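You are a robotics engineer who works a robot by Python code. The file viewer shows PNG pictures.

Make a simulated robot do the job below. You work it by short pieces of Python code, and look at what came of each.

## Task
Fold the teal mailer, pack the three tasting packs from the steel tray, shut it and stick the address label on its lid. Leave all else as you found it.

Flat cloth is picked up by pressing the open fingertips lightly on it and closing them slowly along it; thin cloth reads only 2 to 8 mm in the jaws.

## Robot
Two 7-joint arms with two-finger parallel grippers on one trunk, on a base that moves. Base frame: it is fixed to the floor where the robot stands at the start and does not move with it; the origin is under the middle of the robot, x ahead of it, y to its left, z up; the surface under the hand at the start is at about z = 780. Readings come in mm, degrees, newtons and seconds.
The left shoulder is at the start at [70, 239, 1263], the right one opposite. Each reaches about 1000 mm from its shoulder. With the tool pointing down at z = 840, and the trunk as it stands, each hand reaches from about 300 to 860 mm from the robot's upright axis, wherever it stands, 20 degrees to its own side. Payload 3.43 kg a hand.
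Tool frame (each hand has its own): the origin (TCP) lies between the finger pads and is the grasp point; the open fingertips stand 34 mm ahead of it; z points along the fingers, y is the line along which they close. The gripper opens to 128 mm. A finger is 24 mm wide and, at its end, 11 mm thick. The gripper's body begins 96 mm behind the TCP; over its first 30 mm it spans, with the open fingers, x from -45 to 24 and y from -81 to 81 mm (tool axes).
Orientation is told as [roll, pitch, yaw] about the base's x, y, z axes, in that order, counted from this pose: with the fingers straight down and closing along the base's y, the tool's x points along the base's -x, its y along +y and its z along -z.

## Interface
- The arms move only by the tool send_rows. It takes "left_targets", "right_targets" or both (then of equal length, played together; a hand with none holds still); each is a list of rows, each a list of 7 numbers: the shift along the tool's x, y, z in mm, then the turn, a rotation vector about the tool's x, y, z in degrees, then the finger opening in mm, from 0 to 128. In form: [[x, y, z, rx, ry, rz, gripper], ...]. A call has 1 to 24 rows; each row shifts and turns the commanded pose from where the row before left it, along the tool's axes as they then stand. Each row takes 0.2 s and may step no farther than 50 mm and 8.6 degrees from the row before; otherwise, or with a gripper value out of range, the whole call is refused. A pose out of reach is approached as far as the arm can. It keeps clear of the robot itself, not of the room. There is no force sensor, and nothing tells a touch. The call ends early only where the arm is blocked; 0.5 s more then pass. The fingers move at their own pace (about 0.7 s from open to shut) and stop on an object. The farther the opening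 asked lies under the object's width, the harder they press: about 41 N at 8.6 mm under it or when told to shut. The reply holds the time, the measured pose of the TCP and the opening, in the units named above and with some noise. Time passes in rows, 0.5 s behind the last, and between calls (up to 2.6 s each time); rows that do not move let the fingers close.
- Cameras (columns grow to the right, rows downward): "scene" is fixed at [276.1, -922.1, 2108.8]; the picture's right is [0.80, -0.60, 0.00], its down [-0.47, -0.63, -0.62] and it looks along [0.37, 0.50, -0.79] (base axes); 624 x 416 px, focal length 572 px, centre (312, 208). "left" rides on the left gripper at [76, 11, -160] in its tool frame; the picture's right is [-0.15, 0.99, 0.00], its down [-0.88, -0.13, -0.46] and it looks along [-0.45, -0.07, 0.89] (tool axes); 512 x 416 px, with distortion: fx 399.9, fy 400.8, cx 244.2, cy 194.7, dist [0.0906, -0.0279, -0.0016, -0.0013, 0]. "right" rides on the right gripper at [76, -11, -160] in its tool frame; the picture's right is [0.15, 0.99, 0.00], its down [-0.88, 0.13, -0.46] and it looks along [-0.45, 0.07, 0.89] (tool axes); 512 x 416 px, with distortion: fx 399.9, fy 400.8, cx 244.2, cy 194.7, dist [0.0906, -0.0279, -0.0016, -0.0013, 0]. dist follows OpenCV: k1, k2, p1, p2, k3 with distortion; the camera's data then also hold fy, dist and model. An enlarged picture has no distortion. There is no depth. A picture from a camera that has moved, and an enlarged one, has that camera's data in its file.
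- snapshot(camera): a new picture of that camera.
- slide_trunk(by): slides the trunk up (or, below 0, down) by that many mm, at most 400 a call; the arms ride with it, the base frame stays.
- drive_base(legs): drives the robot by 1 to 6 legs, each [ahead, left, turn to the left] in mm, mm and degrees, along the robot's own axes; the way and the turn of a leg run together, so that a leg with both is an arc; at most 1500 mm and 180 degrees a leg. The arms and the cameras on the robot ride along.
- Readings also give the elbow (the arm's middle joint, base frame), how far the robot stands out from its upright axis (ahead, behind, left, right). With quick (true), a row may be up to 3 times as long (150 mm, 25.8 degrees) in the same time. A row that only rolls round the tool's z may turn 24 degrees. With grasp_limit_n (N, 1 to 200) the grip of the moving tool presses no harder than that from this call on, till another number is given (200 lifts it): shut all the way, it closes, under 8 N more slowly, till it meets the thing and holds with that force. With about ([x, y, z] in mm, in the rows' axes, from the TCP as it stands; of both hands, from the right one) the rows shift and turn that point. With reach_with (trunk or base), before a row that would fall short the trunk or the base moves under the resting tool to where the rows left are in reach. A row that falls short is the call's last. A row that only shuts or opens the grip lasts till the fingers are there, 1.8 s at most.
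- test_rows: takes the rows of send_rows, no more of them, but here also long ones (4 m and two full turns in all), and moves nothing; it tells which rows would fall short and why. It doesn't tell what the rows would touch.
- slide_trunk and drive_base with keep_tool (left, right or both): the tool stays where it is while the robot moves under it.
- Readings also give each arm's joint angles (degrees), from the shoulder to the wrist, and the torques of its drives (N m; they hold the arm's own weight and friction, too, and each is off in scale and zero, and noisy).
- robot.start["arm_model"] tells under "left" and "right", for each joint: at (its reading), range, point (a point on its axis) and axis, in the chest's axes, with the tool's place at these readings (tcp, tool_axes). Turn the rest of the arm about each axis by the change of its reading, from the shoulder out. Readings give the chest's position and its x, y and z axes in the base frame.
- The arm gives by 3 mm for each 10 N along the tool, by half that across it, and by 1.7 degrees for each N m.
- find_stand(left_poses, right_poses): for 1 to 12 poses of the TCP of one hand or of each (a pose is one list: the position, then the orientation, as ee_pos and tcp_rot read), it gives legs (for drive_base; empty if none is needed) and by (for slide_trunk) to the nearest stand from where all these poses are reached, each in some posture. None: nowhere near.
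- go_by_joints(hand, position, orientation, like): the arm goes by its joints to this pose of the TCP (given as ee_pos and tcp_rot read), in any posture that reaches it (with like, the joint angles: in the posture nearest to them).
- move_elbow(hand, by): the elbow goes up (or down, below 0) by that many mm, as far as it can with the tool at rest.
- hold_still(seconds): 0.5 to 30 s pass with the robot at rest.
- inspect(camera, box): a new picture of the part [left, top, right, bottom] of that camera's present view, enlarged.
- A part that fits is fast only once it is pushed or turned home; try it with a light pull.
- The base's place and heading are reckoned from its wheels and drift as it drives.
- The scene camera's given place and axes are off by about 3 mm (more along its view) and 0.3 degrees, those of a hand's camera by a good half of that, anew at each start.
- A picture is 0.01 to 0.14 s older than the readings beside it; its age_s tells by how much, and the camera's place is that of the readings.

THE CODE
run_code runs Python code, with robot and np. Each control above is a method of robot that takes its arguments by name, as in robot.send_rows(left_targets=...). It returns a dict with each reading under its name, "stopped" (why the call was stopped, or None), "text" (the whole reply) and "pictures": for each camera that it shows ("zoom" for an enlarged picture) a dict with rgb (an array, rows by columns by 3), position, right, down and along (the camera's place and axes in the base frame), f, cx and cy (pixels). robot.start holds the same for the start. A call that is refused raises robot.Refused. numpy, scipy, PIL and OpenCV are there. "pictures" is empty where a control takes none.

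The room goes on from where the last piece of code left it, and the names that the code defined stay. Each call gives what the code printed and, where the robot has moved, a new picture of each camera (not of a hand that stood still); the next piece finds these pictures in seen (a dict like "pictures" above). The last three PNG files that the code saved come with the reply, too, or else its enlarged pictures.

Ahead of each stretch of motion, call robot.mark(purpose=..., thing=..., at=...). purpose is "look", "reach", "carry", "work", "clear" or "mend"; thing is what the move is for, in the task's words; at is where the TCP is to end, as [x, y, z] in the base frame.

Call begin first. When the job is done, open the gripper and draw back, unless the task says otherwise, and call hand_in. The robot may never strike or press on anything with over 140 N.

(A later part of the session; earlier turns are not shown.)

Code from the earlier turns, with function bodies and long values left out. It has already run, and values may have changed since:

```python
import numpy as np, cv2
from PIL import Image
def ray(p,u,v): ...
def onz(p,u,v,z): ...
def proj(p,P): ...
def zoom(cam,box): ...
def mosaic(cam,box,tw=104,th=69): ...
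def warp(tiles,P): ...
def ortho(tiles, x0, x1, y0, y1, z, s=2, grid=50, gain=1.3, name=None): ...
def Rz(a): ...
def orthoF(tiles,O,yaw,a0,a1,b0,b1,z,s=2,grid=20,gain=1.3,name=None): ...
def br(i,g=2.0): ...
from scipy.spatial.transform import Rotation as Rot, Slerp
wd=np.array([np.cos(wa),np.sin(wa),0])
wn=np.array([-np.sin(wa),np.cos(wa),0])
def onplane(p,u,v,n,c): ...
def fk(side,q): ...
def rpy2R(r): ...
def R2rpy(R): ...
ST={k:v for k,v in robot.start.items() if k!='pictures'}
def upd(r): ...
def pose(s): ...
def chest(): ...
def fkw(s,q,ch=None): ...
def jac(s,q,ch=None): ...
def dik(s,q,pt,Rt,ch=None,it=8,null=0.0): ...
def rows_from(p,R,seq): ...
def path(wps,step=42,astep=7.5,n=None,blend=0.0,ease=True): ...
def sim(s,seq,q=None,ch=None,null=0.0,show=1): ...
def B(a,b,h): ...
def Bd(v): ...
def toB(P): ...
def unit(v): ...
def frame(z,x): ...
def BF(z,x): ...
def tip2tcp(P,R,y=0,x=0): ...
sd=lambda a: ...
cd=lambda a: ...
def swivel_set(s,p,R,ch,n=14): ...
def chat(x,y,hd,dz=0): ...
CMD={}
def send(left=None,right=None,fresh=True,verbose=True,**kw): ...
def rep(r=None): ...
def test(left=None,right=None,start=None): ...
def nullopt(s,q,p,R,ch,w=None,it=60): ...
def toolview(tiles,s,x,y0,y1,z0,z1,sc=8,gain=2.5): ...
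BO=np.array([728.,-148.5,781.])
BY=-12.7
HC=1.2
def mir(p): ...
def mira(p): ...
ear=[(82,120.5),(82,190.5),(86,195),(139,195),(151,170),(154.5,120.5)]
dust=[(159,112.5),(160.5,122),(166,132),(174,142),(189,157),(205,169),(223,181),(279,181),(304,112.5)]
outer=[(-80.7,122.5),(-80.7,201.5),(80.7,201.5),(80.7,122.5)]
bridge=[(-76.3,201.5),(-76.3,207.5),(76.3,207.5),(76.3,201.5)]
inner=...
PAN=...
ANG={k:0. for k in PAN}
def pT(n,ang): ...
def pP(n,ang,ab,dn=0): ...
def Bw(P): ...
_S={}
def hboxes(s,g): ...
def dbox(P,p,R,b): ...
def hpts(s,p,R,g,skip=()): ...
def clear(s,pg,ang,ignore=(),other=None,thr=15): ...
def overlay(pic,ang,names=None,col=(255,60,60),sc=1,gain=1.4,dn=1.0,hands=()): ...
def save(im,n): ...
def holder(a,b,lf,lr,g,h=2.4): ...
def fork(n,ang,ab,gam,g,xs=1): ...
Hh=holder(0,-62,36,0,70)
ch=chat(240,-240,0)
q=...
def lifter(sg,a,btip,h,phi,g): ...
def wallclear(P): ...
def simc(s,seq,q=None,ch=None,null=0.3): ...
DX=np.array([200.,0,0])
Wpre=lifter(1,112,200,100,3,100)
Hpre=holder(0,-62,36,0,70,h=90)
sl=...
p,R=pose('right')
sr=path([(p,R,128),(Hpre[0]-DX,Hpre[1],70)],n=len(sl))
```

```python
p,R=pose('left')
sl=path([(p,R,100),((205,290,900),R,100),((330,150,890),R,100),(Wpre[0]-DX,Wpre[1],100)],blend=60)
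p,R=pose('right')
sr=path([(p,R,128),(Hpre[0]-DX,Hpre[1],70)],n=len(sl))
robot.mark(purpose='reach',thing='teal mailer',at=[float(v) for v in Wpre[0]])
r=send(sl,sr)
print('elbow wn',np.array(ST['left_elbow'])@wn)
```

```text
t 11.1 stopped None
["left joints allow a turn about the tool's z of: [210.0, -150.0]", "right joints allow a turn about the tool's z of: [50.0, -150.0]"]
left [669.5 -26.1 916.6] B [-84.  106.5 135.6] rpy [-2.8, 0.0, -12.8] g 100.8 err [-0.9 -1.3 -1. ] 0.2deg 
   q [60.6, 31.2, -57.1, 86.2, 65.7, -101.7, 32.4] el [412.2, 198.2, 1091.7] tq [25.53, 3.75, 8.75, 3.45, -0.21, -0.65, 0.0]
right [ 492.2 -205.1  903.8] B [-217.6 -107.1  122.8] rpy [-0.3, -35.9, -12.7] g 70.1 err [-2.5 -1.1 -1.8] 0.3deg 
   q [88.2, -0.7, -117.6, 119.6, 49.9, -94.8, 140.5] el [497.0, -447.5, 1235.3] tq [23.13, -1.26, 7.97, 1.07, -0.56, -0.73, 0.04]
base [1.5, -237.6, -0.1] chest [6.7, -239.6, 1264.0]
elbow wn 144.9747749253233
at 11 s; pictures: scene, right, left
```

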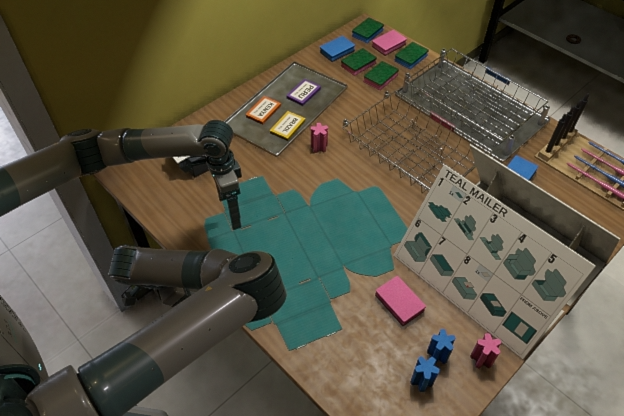

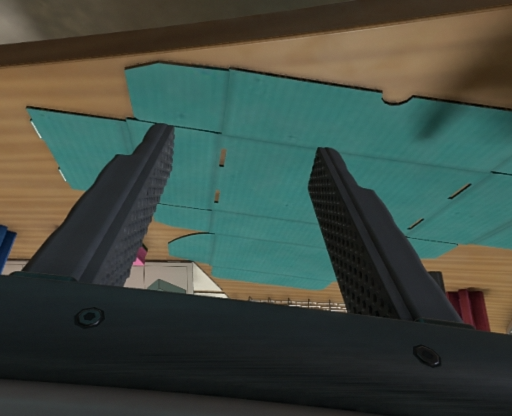

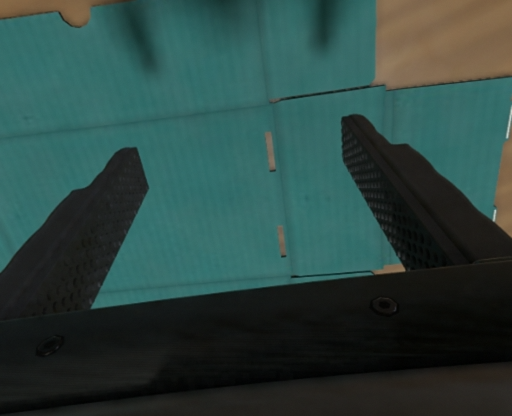

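```python
z1=zoom('right',[355,70,440,139]);z2=zoom('right',[115,45,200,114]);z3=zoom('right',[15,95,100,164]);z4=zoom('left',[250,115,335,184])
save(br(np.vstack([np.hstack([z1['rgb'],z2['rgb']]),np.hstack([z3['rgb'],z4['rgb']])]),1.5),'a.png')
print(z1['position'],z1['f'])
robot.mark(purpose='reach',thing='teal mailer',at=[float(v) for v in Wpre[0]])
r=upd(robot.drive_base(legs=[[200,0,0]]));CMD.clear();rep(r)
```

```text
[ 339.2 -182.6  989.8] 2441.8
t 13.3 stopped None
left [874.3 -28.6 916.7] B [116.4 149.1 135.7] rpy [-2.8, 0.1, -12.9] g 100.8  
   q [60.6, 31.2, -57.2, 86.1, 65.7, -101.7, 32.4] el [617.5, 194.3, 1092.6] tq [26.39, 3.79, 9.04, 3.62, -0.08, -0.8, 0.08]
right [ 697.7 -207.4  904.5] B [-16.6 -64.1 123.5] rpy [-0.4, -35.9, -12.8] g 70.1  
   q [88.3, -0.6, -117.6, 119.6, 50.0, -94.8, 140.4] el [696.9, -448.9, 1236.2] tq [23.61, -1.61, 8.38, 1.24, -0.41, -0.73, 0.06]
base [204.7, -243.3, -0.1] chest [210.3, -240.6, 1265.2]
at 13 s; pictures: scene, right, left, a.png
```

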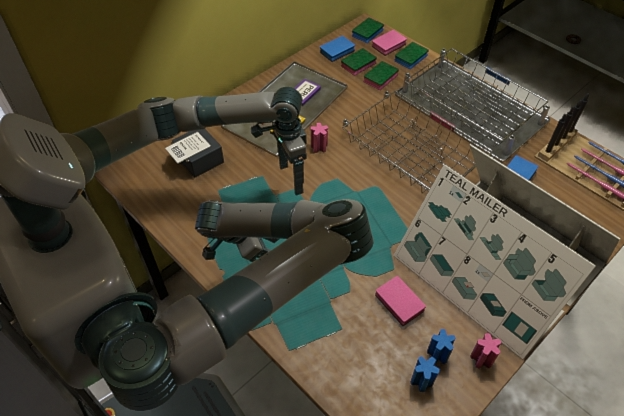

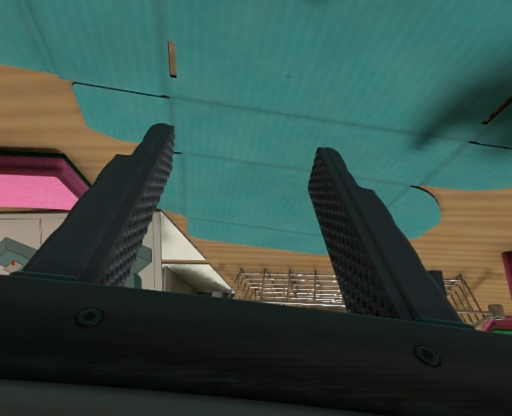

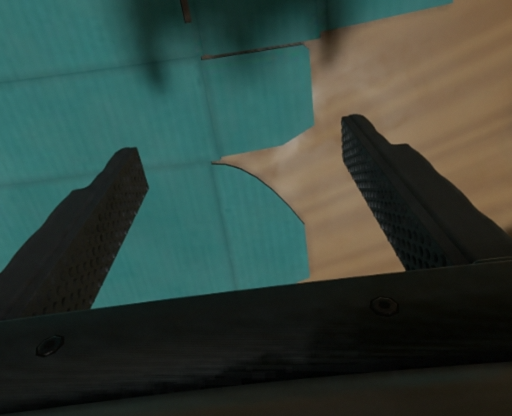

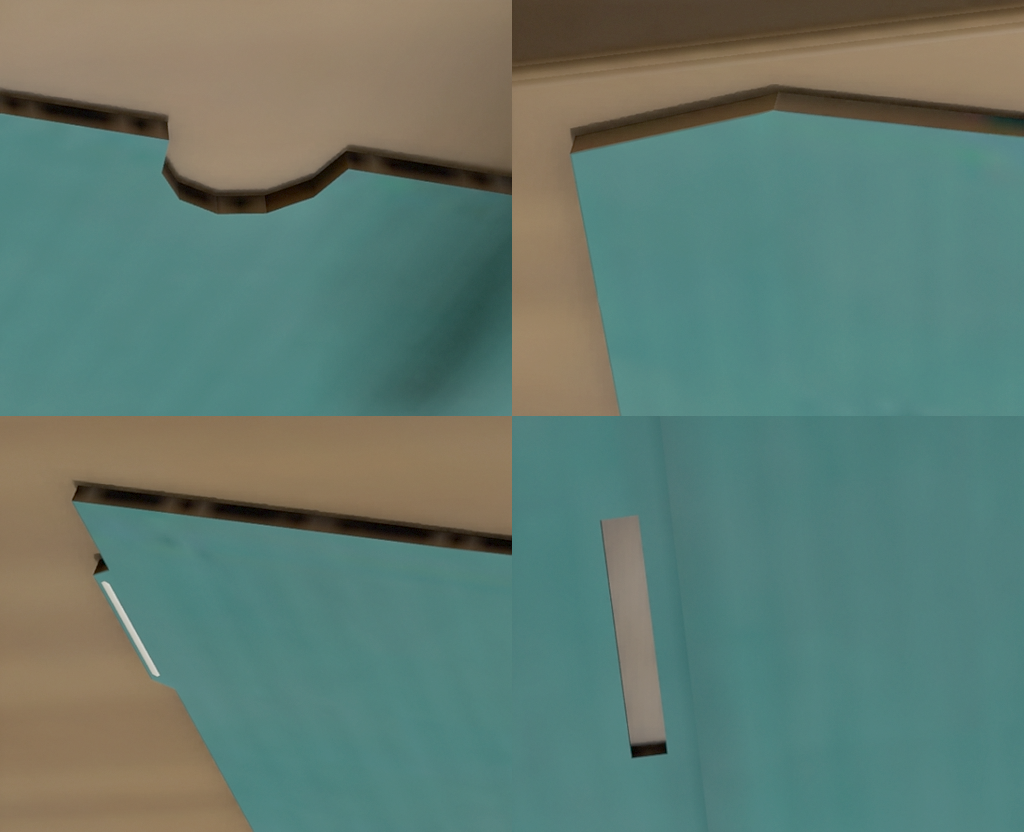

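```python
tl2=mosaic('left',[128,0,384,300],tw=128,th=104)
tr2=mosaic('right',[0,0,512,200],tw=128,th=104)
def flatov(tiles,a0,a1,b0,b1,s=4,h=3.0,gain=1.6,ang=None,names=None):
    im=orthoF(tiles,BO,BY,a0,a1,b0,b1,BO[2]+h,s=s,gain=gain,grid=20)
    for n in (names or PAN):
        P=pP(n,ang or {},PAN[n][3]);uv=np.c_[(b1-P[:,1])*s,(a1-P[:,0])*s]
        cv2.polylines(im,[(uv*16).astype(np.int32)],True,(255,60,60),1,cv2.LINE_AA,4)
    return im
save(flatov(tl2,40,310,60,240,s=4.5),'a.png');save(flatov(tr2,0,200,-220,220,s=3.4),'b.png')
```

```text
at 13 s; pictures: a.png, b.png
```

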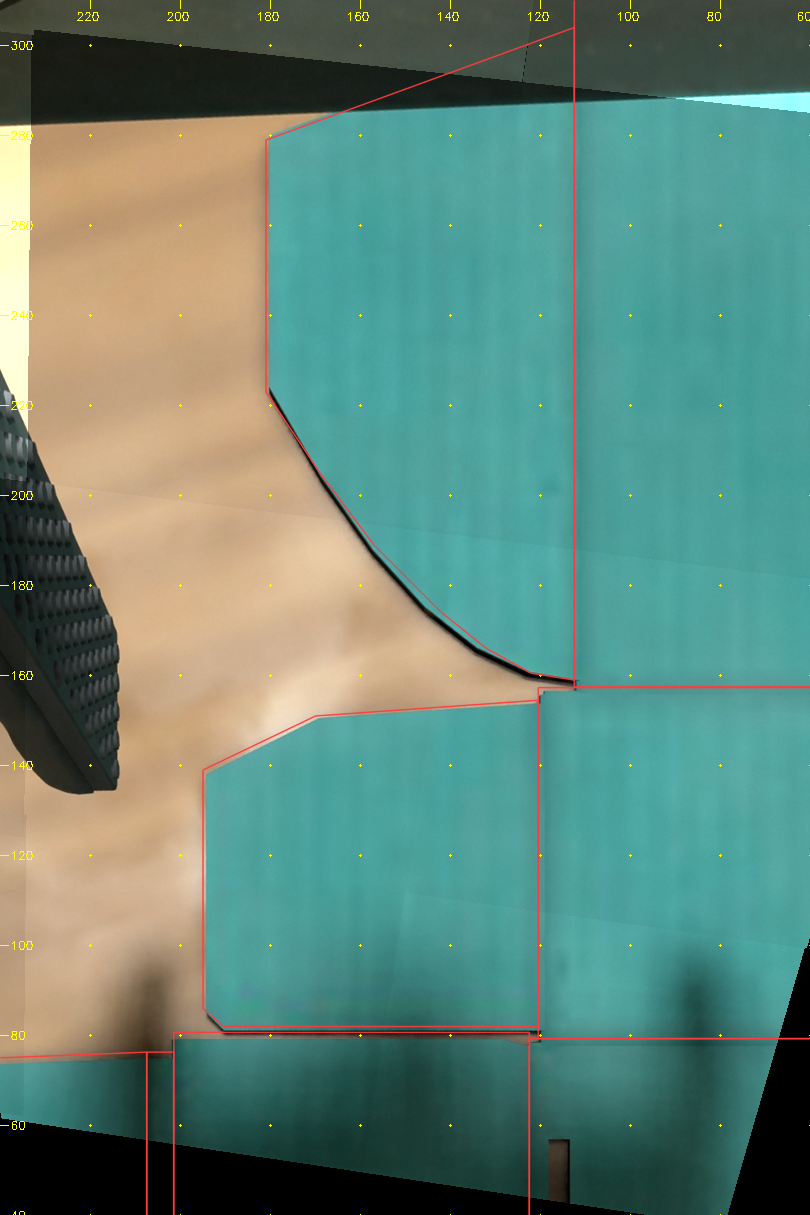

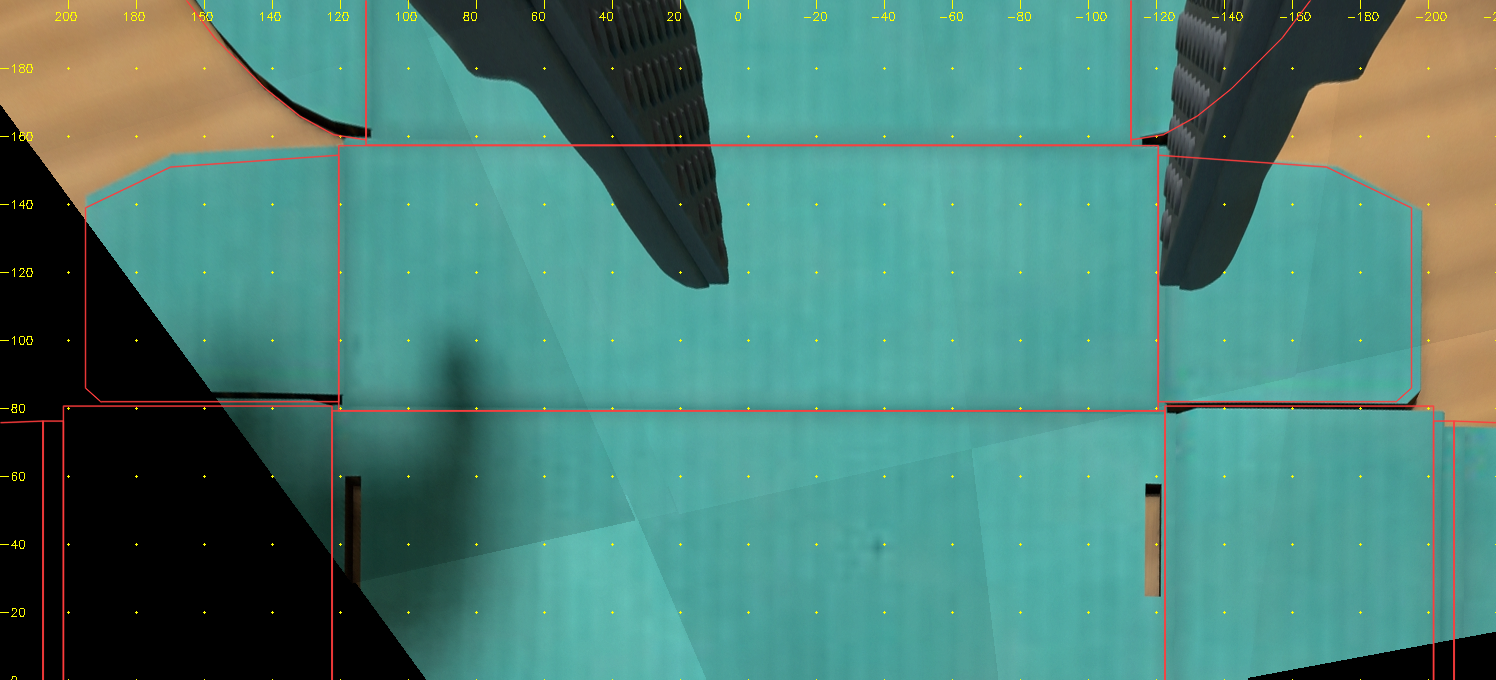

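```python
HC=1.5
Hh=holder(0,-62,36,0,70,h=-1.5);H1=holder(0,-62,36,0,70,h=14)
W1=lifter(1,112,200,25,3,100);W2=lifter(1,112,199.5,5,3,100)
sr=path([(*pose('right'),70),H1],step=35,ease=False)+path([H1,Hh],n=3)
sl=path([(*pose('left'),100),W1],step=35,ease=False)+path([W1,W2],n=3)
print(test(sl,sr))
robot.mark(purpose='reach',thing='teal mailer: hold its floor, finger to the back-left ear',at=[float(v) for v in W2[0]])
r=send(sl,sr)
def tipB(s,y=0,x=0):
    p,R=pose(s);return toB(p+R@[x,y,34.])
print('H tips',tipB('right',35,12).round(1),tipB('right',-35,12).round(1),'W',tipB('left',50.4).round(1),tipB('left',-50.4).round(1))
```

```text
every row is in reach
t 15.1 stopped None
["left joints allow a turn about the tool's z of: [200.0, -170.0]", "right joints allow a turn about the tool's z of: [120.0, -330.0]"]
left [870.4 -26.4 822.9] B [112.1 150.4  41.9] rpy [-2.8, 0.0, -12.9] g 100.8 err [ 0.1 -0.9  0.3] 0.3deg 
   q [54.1, 30.0, -59.3, 80.6, 60.5, -92.9, 28.4] el [598.9, 184.2, 1055.4] tq [25.04, 4.43, 8.02, 3.73, -0.14, -0.7, 0.03]
right [ 693.2 -204.7  816.1] B [-21.6 -62.5  35.1] rpy [0.0, -36.4, -12.4] g 70.2 err [-1.6 -0.5  2. ] 0.5deg 
   q [79.8, -2.6, -124.8, 111.9, 40.8, -91.1, 141.5] el [689.2, -439.4, 1169.3] tq [19.33, -3.03, 5.7, 1.19, 0.04, 0.82, 0.06]
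base [204.6, -243.4, -0.1] chest [208.9, -240.8, 1265.4]
H tips [-11.3 -27.4   0.6] [-10.9 -97.4   0.6] W [112.2 199.1   5.5] [111.9  98.4  10.4]
at 15 s; pictures: scene, right, left
```

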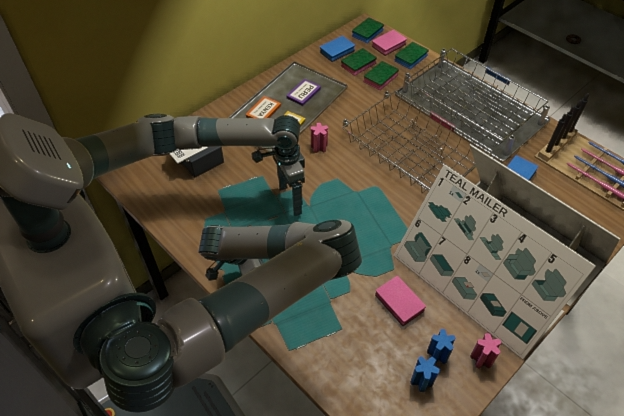

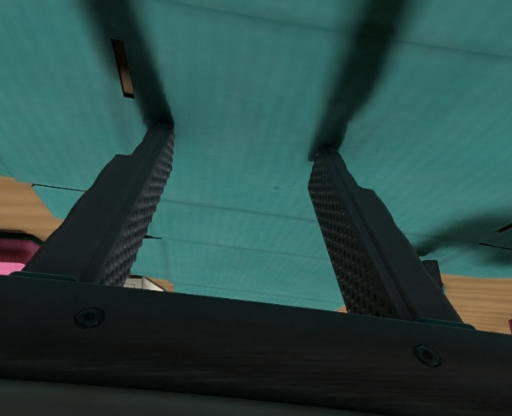

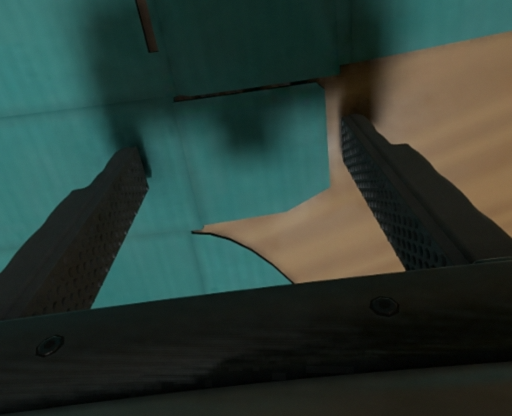

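```python
z1=zoom('left',[295,95,400,180]);z2=zoom('left',[100,130,185,199]);z3=zoom('right',[130,100,215,169]);z4=zoom('right',[285,125,370,194])
save(np.vstack([np.hstack([overlay(z1,ANG,gain=2.2,dn=1.5,hands=['left']),overlay(z2,ANG,gain=2.2,dn=1.5,hands=['left'])]),np.hstack([overlay(z3,ANG,gain=2.2,hands=['right']),overlay(z4,ANG,gain=2.2,hands=['right'])])]),'a.png')
tl=mosaic('left',[128,0,384,300],tw=128,th=104)
save(flatov(tl,40,200,80,240,s=6,h=2.5),'b.png')
```

```text
at 15 s; pictures: a.png, b.png
```

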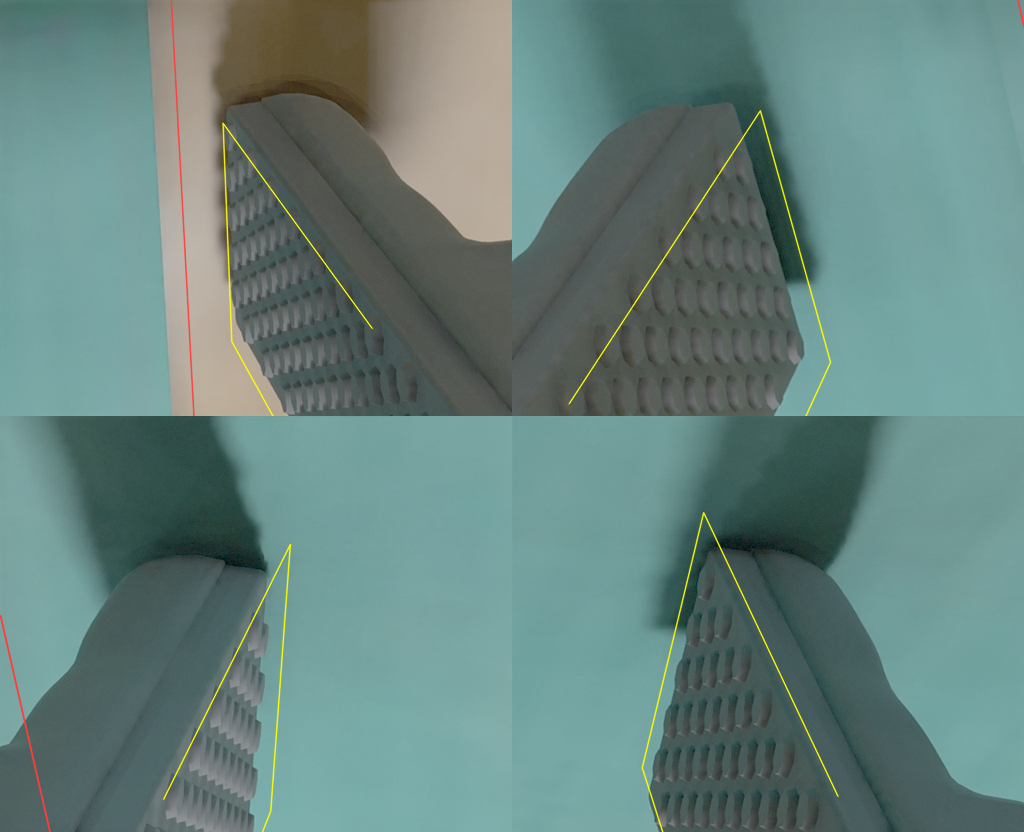

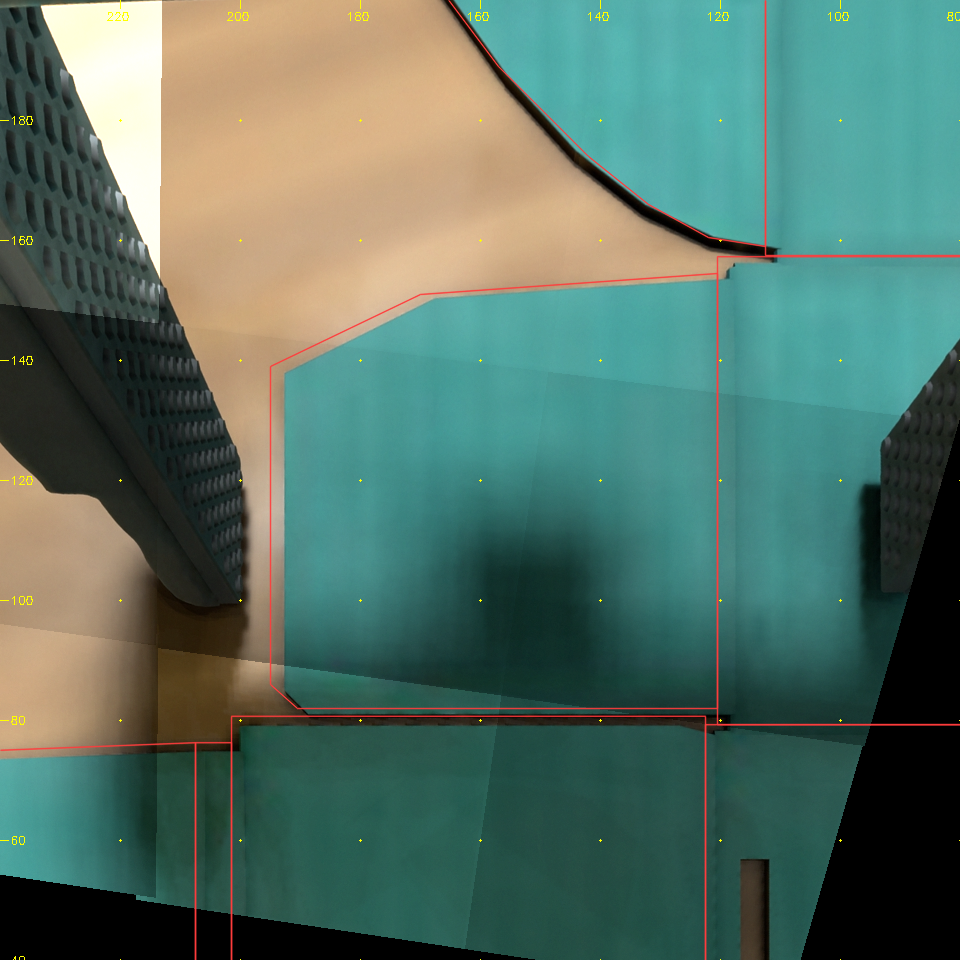

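```python
CAMC={'left':np.array([-1.1,1.0,0]),'right':np.array([2.3,0.6,0])}
def fix(pic,cam):
    if cam in CAMC and not pic.get('fixed'):
        pic=dict(pic);pic['position']=np.array(pic['position'])+pose(cam)[1]@CAMC[cam];pic['fixed']=True
    return pic
def zoom(cam,box):
    return fix(robot.inspect(camera=cam,box=[float(b) for b in box])['pictures']['zoom'],cam)
def snap(cam): return fix(robot.snapshot(camera=cam)['pictures'][cam],cam)
BO=BO+Bd([0,-1.3,0])
def force(s,tq0,at=34):
    q=np.array(ST[s+'_joint angles']);p,R,J=jac(s,q)
    J=J.copy();J[:3]*=180/np.pi/1000;J[3:]*=180/np.pi/300
    Jt=J[:3]+np.cross(J[3:].T,R@[0,0,at/1000]).T
    d=np.array(ST[s+'_joint torques'])-np.array(tq0)
    w=np.array([.5,.5,.7,1,2,2,2])
    F=np.linalg.lstsq(Jt.T*w[:,None],-d*w,rcond=None)[0]
    return (Rz(BY).T@F).round(1)
tq0={s:ST[s+'_joint torques'] for s in('left','right')}
W3=lifter(1,112,198.5,-1.5,3,100)
Hc=(CMD['right'][0]+[0,0,-2.2],CMD['right'][1],70)
robot.mark(purpose='reach',thing='teal mailer: back-left ear',at=[float(v) for v in W3[0]])
r=send(path([(*pose('left'),100),W3],n=3),path([CMD['right'],Hc],n=3),fresh={'left':True,'right':False})
print('H tips',tipB('right',35,12).round(1),'W',tipB('left',50.4).round(1),tipB('left',-50.4).round(1))
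print('dF',force('left',tq0['left']),force('right',tq0['right']))
z1=zoom('left',[295,95,400,180]);z2=zoom('left',[100,130,185,199])
save(np.hstack([overlay(z1,ANG,gain=2.2,dn=1.5,hands=['left']),overlay(z2,ANG,gain=2.2,dn=1.5,hands=['left'])]),'a.png')
```

```text
t 15.9 stopped None
["left joints allow a turn about the tool's z of: [200.0, -170.0]", "right joints allow a turn about the tool's z of: [120.0, -330.0]"]
left [870.7 -26.2 817.4] B [112.3 152.   36.4] rpy [-3.3, 0.3, -12.5] g 100.8 err [0.3 1.6 1.3] 0.5deg 
   q [53.7, 29.8, -59.2, 79.8, 60.5, -92.4, 28.3] el [597.2, 183.4, 1050.0] tq [23.72, 3.05, 8.2, 3.16, 0.11, -0.6, 0.07]
right [ 693.1 -204.6  816. ] B [-21.7 -61.1  35. ] rpy [0.0, -36.6, -12.4] g 70.2 err [-1.7 -0.4  4.1] 0.7deg 
   q [79.8, -2.6, -124.9, 111.8, 40.7, -91.2, 141.5] el [691.9, -436.3, 1173.2] tq [16.56, -3.34, 4.56, 0.53, 0.15, 1.47, 0.09]
base [204.6, -243.3, -0.1] chest [208.7, -242.8, 1264.9]
H tips [-11.3 -26.    0.5] W [112.  200.3  -0.4] [112.3  99.7   5.4]
dF [-0.2  1.   1.9] [-1.2 -1.3  6. ]
at 16 s; pictures: scene, left, a.png
```

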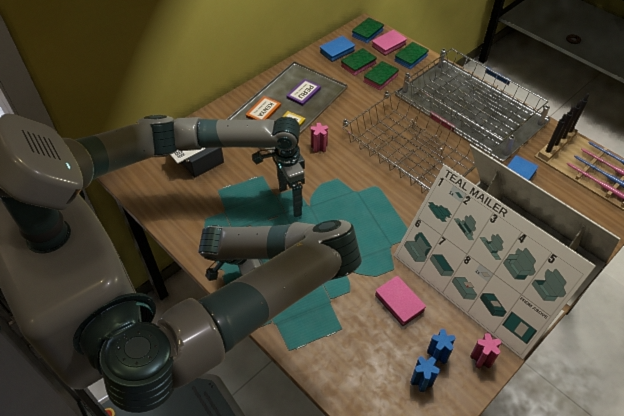

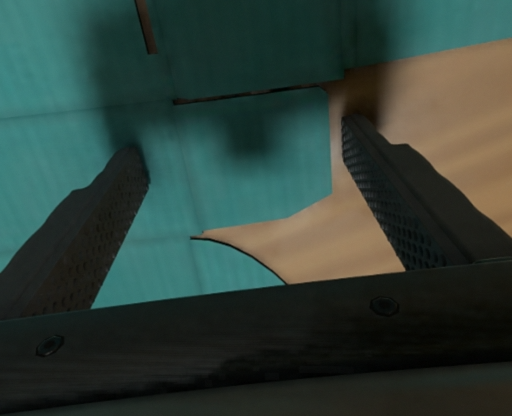

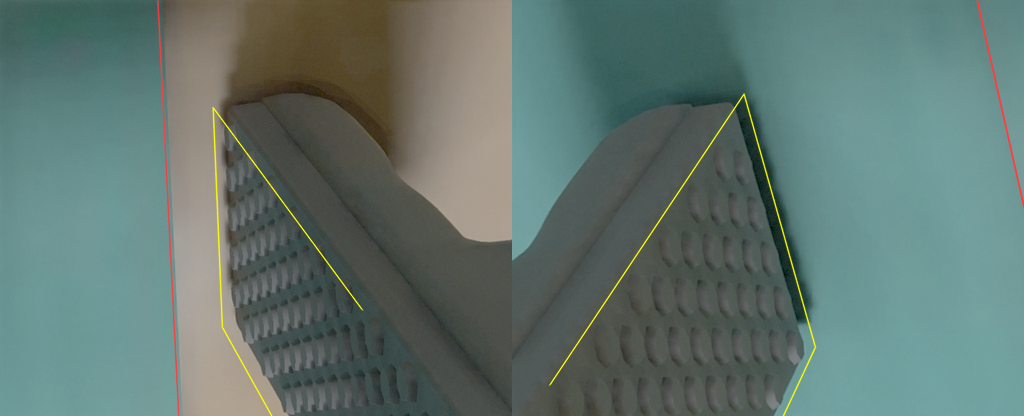

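```python
BO[2]=780.0
def edge_lift(sg,a,hb,Rr,stages,g=100):
    out=[]
    for th,phi,ov in stages:
        r=Rr-ov;e=1.3 if th==0 else 0.9
        b=hb+r*cd(th)+e*sd(th);h=1.5+r*sd(th)-e*cd(th)
        out.append(lifter(sg,a,sg*b,h,phi,g))
    return out
EST=list(zip([0,0,0,2,5,9,14,19,24,29,33,36],[3,3,3,3,3,3,6,12,19,26,33,40],[-1,1.5,3,3,3,3,3,3,3,4,7,14]))
sl=edge_lift(1,112,120.5,74.5,EST)
print(test(sl))
robot.mark(purpose='work',thing='teal mailer: lift the back-left ear',at=[float(v) for v in sl[-1][0]])
r=send(sl,fresh=False)
print('W',tipB('left',50.4).round(1))
an=dict(ANG,eKL=38)
save(np.hstack([overlay(snap('left'),an,sc=1.5,hands=['left']),overlay(snap('right'),an,sc=1.5)]),'a.png')
```

```text
every row is in reach
t 19.3 stopped None
["left joints allow a turn about the tool's z of: [180.0, -160.0]"]
left [870.1 -23.5 875.1] B [111.1 154.5  95.1] rpy [-40.5, -0.2, -12.5] g 100.8 err [-0.9  1.   0.6] 0.6deg 
   q [48.9, 32.9, -41.0, 68.8, 90.2, -90.6, 8.8] el [573.3, 210.4, 1038.6] tq [24.5, 6.38, 7.59, 4.41, 0.34, -0.55, -0.09]
right [ 693.1 -204.6  816. ] B [-21.7 -61.1  36. ] rpy [0.0, -36.6, -12.4] g 70.2 err [-1.7 -0.4  4.1] 0.7deg 
   q [79.8, -2.6, -124.9, 111.9, 40.7, -91.2, 141.5] el [691.9, -436.3, 1173.2] tq [17.14, -3.02, 4.77, 0.55, 0.16, 1.55, 0.04]
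base [204.6, -243.3, -0.1] chest [208.8, -242.5, 1264.8]
W [111.3 170.7  36.5]
at 19 s; pictures: scene, left, a.png
```

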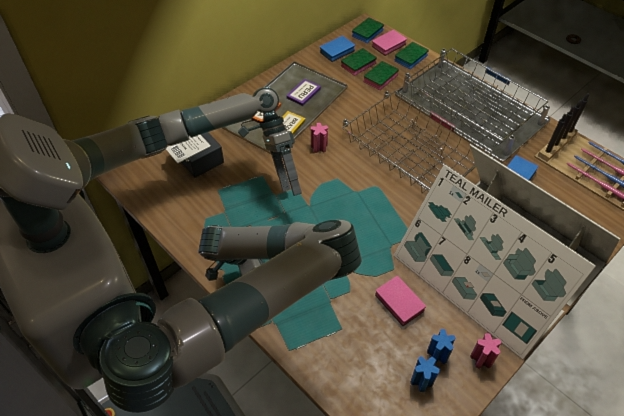

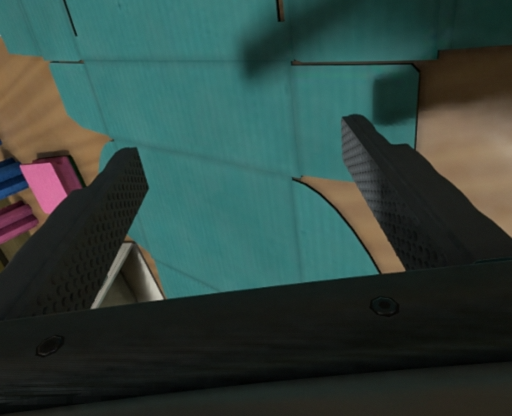

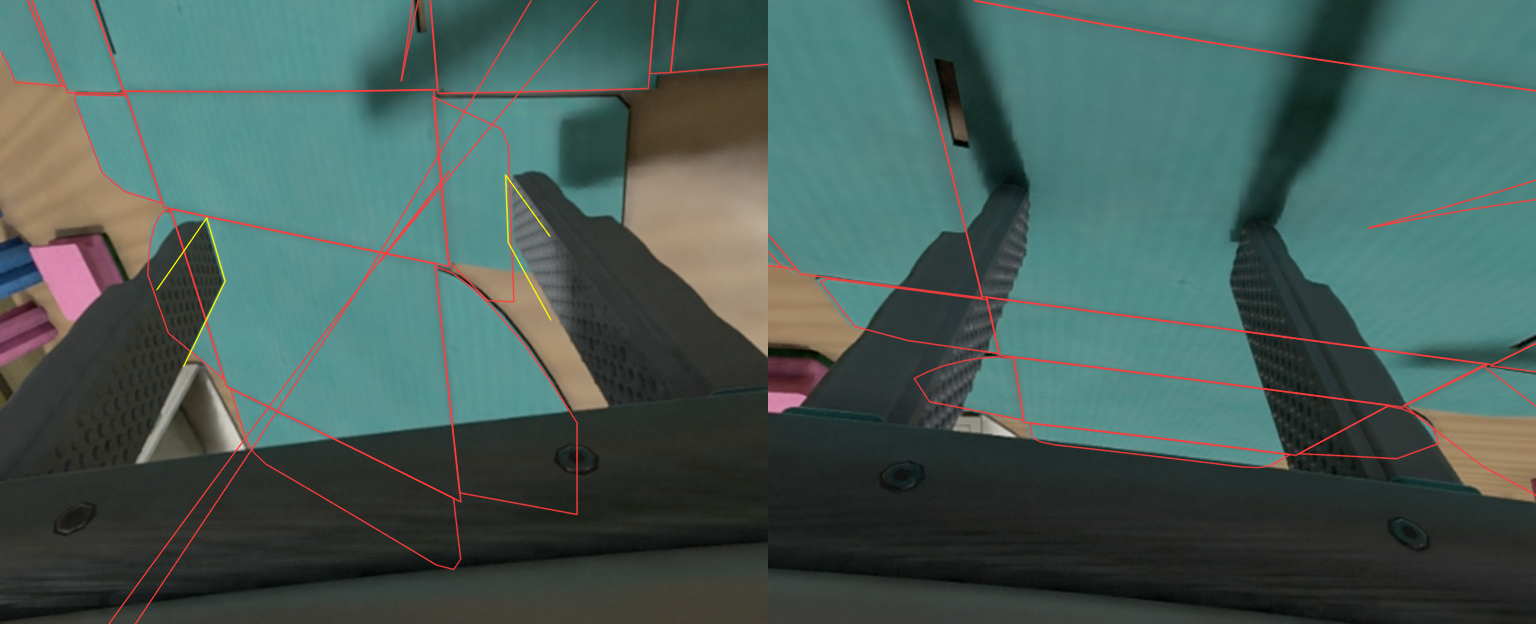

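```python
_proj=proj
def proj(p,P):
    uv=_proj(p,P);Q=np.asarray(P,float)-np.array(p['position'])
    z=Q@np.array(p['along']);r=np.hypot(Q@np.array(p['right']),Q@np.array(p['down']))
    uv[(r>1.3*z)]=-1e5
    return uv
z1=zoom('left',[370,45,455,114]);z2=zoom('left',[270,35,355,104]);z3=zoom('left',[370,115,455,184]);z4=zoom('right',[100,25,185,94])
save(np.vstack([np.hstack([overlay(z,ANG,gain=1.8,dn=1.5) for z in zz]) for zz in((z2,z1),(z4,z3))]),'a.png')
tl=mosaic('left',[256,0,512,300],tw=128,th=104)
save(flatov(tl,40,200,80,240,s=6,h=3),'b.png')
```

```text
at 19 s; pictures: a.png, b.png
```

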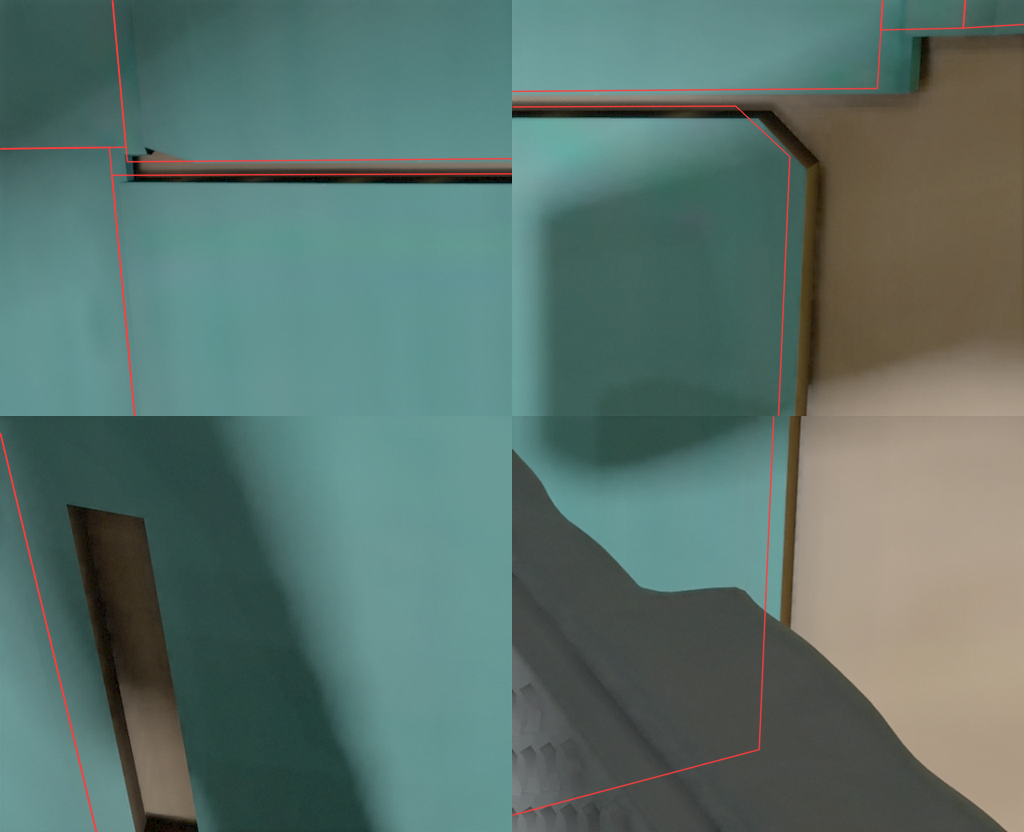

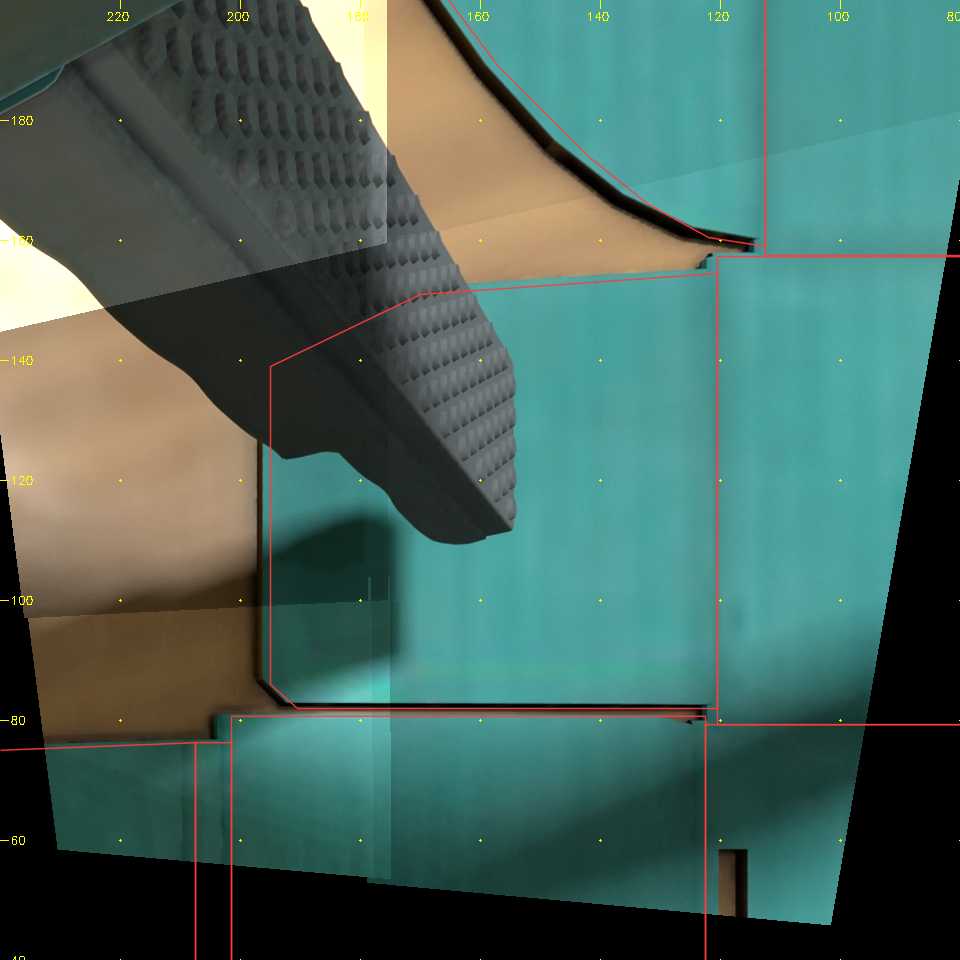

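```python
W1=lifter(1,112,200,12,3,100)
sl=path([(*pose('left'),100),W1],n=6)+[lifter(1,112,b,h,3,100) for b,h in[(199,4),(198,0.6),(196,0.2),(193.5,0.2),(191.5,0.2)]]
robot.mark(purpose='mend',thing='teal mailer: finger to the back-left ear again',at=[float(v) for v in sl[-1][0]])
r=send(sl)
print('W',tipB('left',50.4).round(1),tipB('left',-50.4).round(1),'dF',force('left',tq0['left']),force('right',tq0['right']))
z1=zoom('left',[295,95,400,180]);z2=zoom('left',[100,130,185,199])
save(np.hstack([overlay(z1,ANG,gain=2.2,dn=1.5,hands=['left']),overlay(z2,ANG,gain=2.2,dn=1.5,hands=['left'])]),'a.png')
```

```text
t 21.8 stopped None
["left joints allow a turn about the tool's z of: [200.0, -170.0]"]
left [868.9 -33.5 816.9] B [112.2 144.5  36.9] rpy [-2.2, 0.1, -12.9] g 101.2 err [0.2 1.1 0.1] 0.8deg 
   q [53.9, 29.2, -60.1, 80.4, 59.5, -92.7, 29.3] el [598.5, 182.2, 1050.9] tq [23.13, 0.26, 7.39, 5.12, 0.99, -0.49, 0.17]
right [ 693.1 -204.6  816. ] B [-21.7 -61.1  36. ] rpy [0.0, -36.6, -12.4] g 70.2 err [-1.7 -0.4  4.1] 0.7deg 
   q [79.8, -2.6, -124.9, 111.9, 40.7, -91.3, 141.5] el [691.9, -436.3, 1173.2] tq [17.52, -2.81, 4.95, 0.94, 0.06, 1.68, 0.1]
base [204.6, -243.3, -0.1] chest [208.8, -242.6, 1264.8]
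W [112.3 193.5   1. ] [111.9  92.8   4.9] dF [1.3 4.7 1. ] [-0.7 -1.7  5.2]
at 22 s; pictures: scene, left, a.png
```

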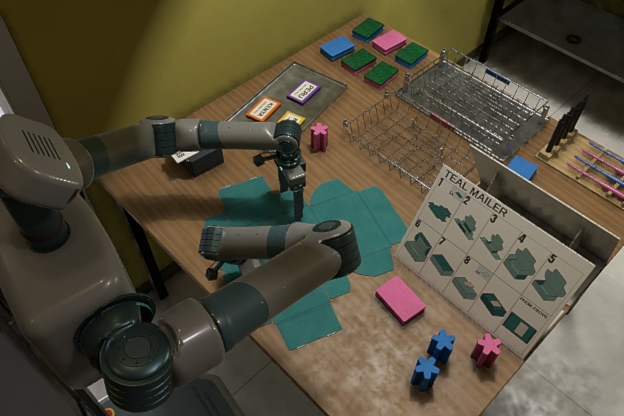

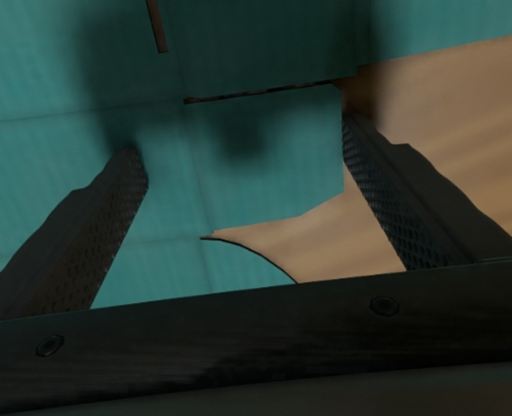

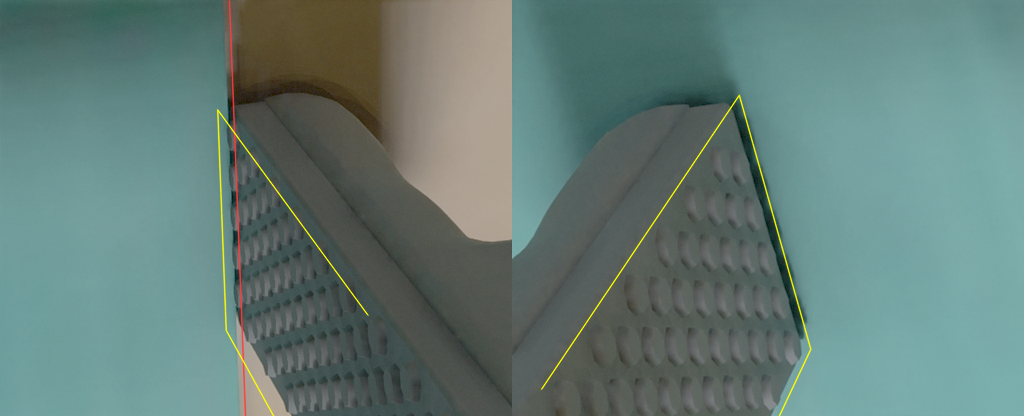

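```python
sl=edge_lift(1,112,120.5,74.5,[(0,3,4.5),(1.5,3,4.5),(3.5,3,4.5),(6,3,4.5),(9,3,4.5)])
robot.mark(purpose='work',thing='teal mailer: lift the back-left ear',at=[float(v) for v in sl[-1][0]])
r=send(sl,fresh=False)
print('W',tipB('left',50.4).round(1),tipB('left',-50.4).round(1),'dF',force('left',tq0['left']),force('right',tq0['right']))
an=dict(ANG,eKL=9)
z1=zoom('left',[285,65,420,175]);z2=zoom('scene',[270,185,330,225])
save(np.hstack([overlay(z1,an,gain=2.2,dn=1.5,hands=['left']),br(z2['rgb'],1.5)]),'a.png')
```

```text
t 23.4 stopped None
["left joints allow a turn about the tool's z of: [200.0, -160.0]"]
left [868.7 -33.1 826.8] B [111.9 144.8  46.8] rpy [-2.2, 0.2, -13.0] g 101.4 err [-0.1  3.2 -1.3] 0.9deg 
   q [54.4, 29.4, -59.8, 81.3, 60.0, -93.8, 29.8] el [602.9, 182.2, 1056.4] tq [25.06, 0.57, 9.42, 5.56, 1.06, -0.27, 0.06]
right [ 693.1 -204.6  816. ] B [-21.7 -61.1  36. ] rpy [0.0, -36.6, -12.4] g 70.2 err [-1.7 -0.4  4.1] 0.7deg 
   q [79.8, -2.6, -124.9, 111.9, 40.7, -91.3, 141.6] el [691.9, -436.3, 1173.2] tq [17.01, -3.1, 5.02, 0.29, 0.07, 1.65, 0.05]
base [204.6, -243.3, -0.1] chest [209.1, -242.3, 1264.7]
W [112.  193.9  10.9] [111.5  93.1  14.8] dF [ 0.7  4.7 -2.6] [-1.6 -2.   6.4]
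at 23 s; pictures: scene, left, a.png
```

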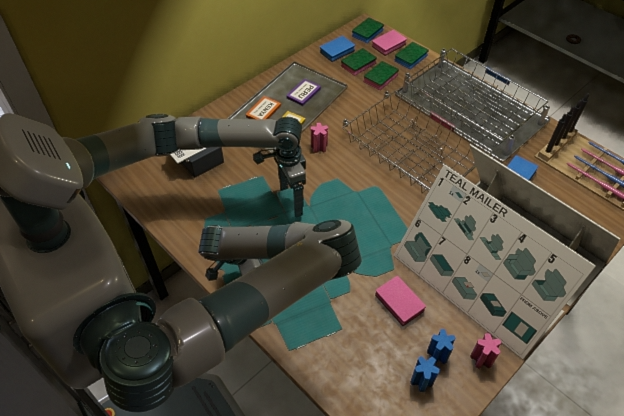

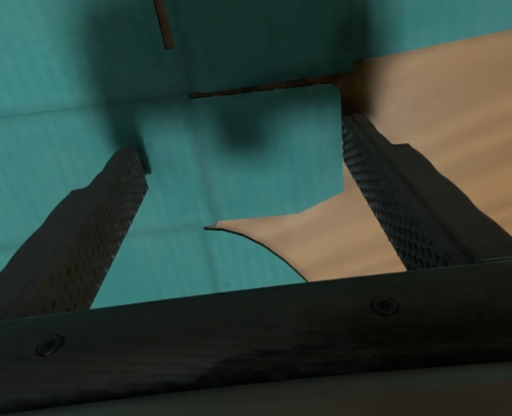

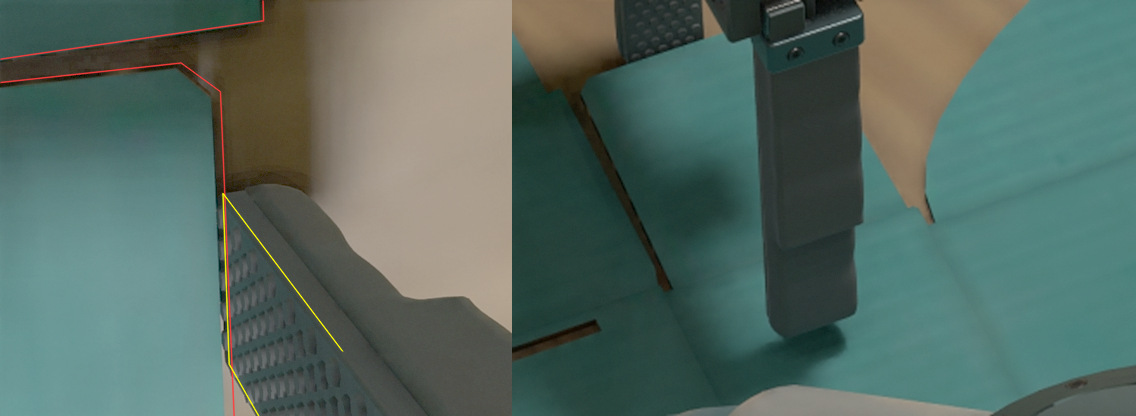

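```python
sl=edge_lift(1,112,120.5,74.5,list(zip([13,18,23,28,32,35,37],[5,10,16,23,30,37,44],[4.7,4.7,4.7,5.2,7,11,18])))
robot.mark(purpose='work',thing='teal mailer: lift the back-left ear',at=[float(v) for v in sl[-1][0]])
r=send(sl,fresh=False)
print('W',tipB('left',50.4).round(1),'dF',force('right',tq0['right']))
an=dict(ANG,eKL=39)
z1=zoom('left',[250,35,450,197]);z2=zoom('scene',[260,175,335,225])
save(np.hstack([overlay(z1,an,gain=2.2,dn=1.5,hands=['left']),br(z2['rgb'],1.5)]),'a.png')
```

```text
t 25.3 stopped None
["left joints allow a turn about the tool's z of: [170.0, -160.0]"]
left [871.4 -25.2 874. ] B [112.8 153.1  94. ] rpy [-43.7, 0.3, -12.7] g 100.9 err [ 0.8 -0.7  0. ] 0.4deg 
   q [48.8, 32.1, -40.2, 65.7, 92.6, -91.2, 6.3] el [577.0, 205.5, 1036.6] tq [24.38, 7.31, 7.43, 5.22, 0.58, -0.66, 0.06]
right [ 693.2 -204.7  816. ] B [-21.6 -61.2  36. ] rpy [0.0, -36.6, -12.5] g 70.1 err [-1.6 -0.5  4.1] 0.6deg 
   q [79.8, -2.6, -124.8, 111.9, 40.7, -91.3, 141.6] el [691.9, -436.3, 1173.2] tq [16.84, -3.12, 4.72, 0.27, 0.21, 1.5, -0.01]
base [204.6, -243.4, -0.1] chest [209.0, -242.4, 1264.8]
W [112.5 166.1  34.6] dF [-1.6 -1.3  6.4]
at 25 s; pictures: scene, left, a.png
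```

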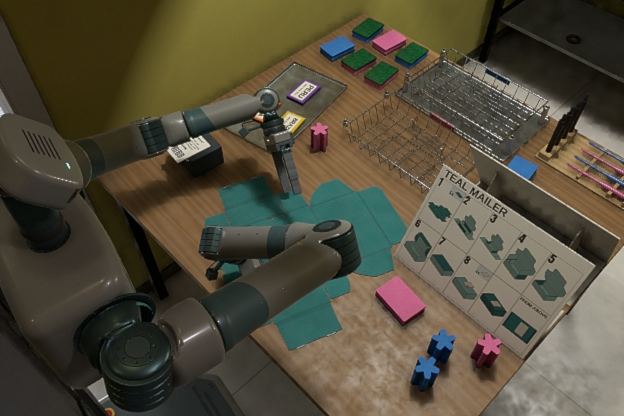

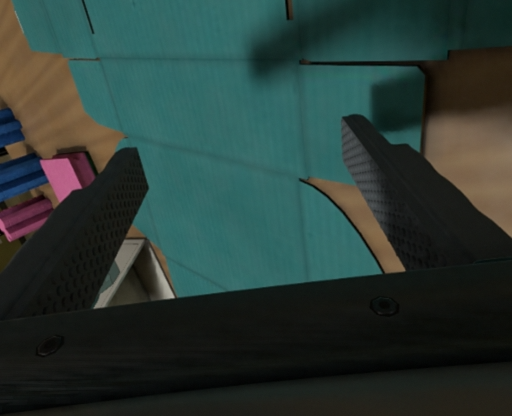

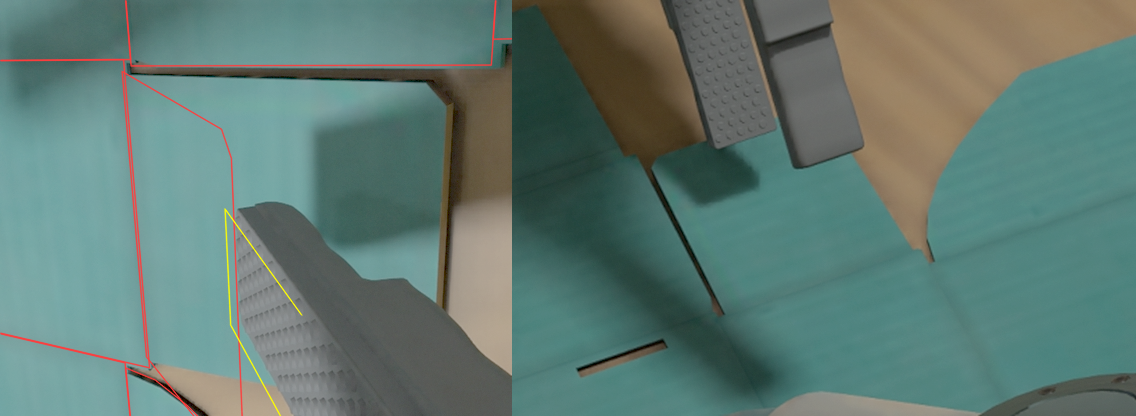

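```python
def multi(pic,angs,names,dn=1.5,gain=2.0,cols=((255,60,60),(255,255,0),(0,255,255),(255,0,255),(255,255,255))):
    p=dict(pic);p['rgb']=br(pic['rgb'],gain)
    for an,c in zip(angs,cols): p['rgb']=overlay(p,an,names,c,gain=1,dn=dn)
    return p['rgb']
z1=zoom('left',[370,45,455,114]);z2=zoom('left',[280,35,365,104]);z3=zoom('scene',[268,180,310,208])
A=[dict(ANG,eKL=e) for e in(0,4,8)]
save(np.vstack([np.hstack([multi(z,A,['eKL','oL','K']) for z in(z2,z1)]),np.hstack([br(z['rgb'],2) for z in(z2,z1)])]),'a.png')
save(br(z3['rgb'],1.5),'b.png')
```

```text
at 25 s; pictures: a.png, b.png
```

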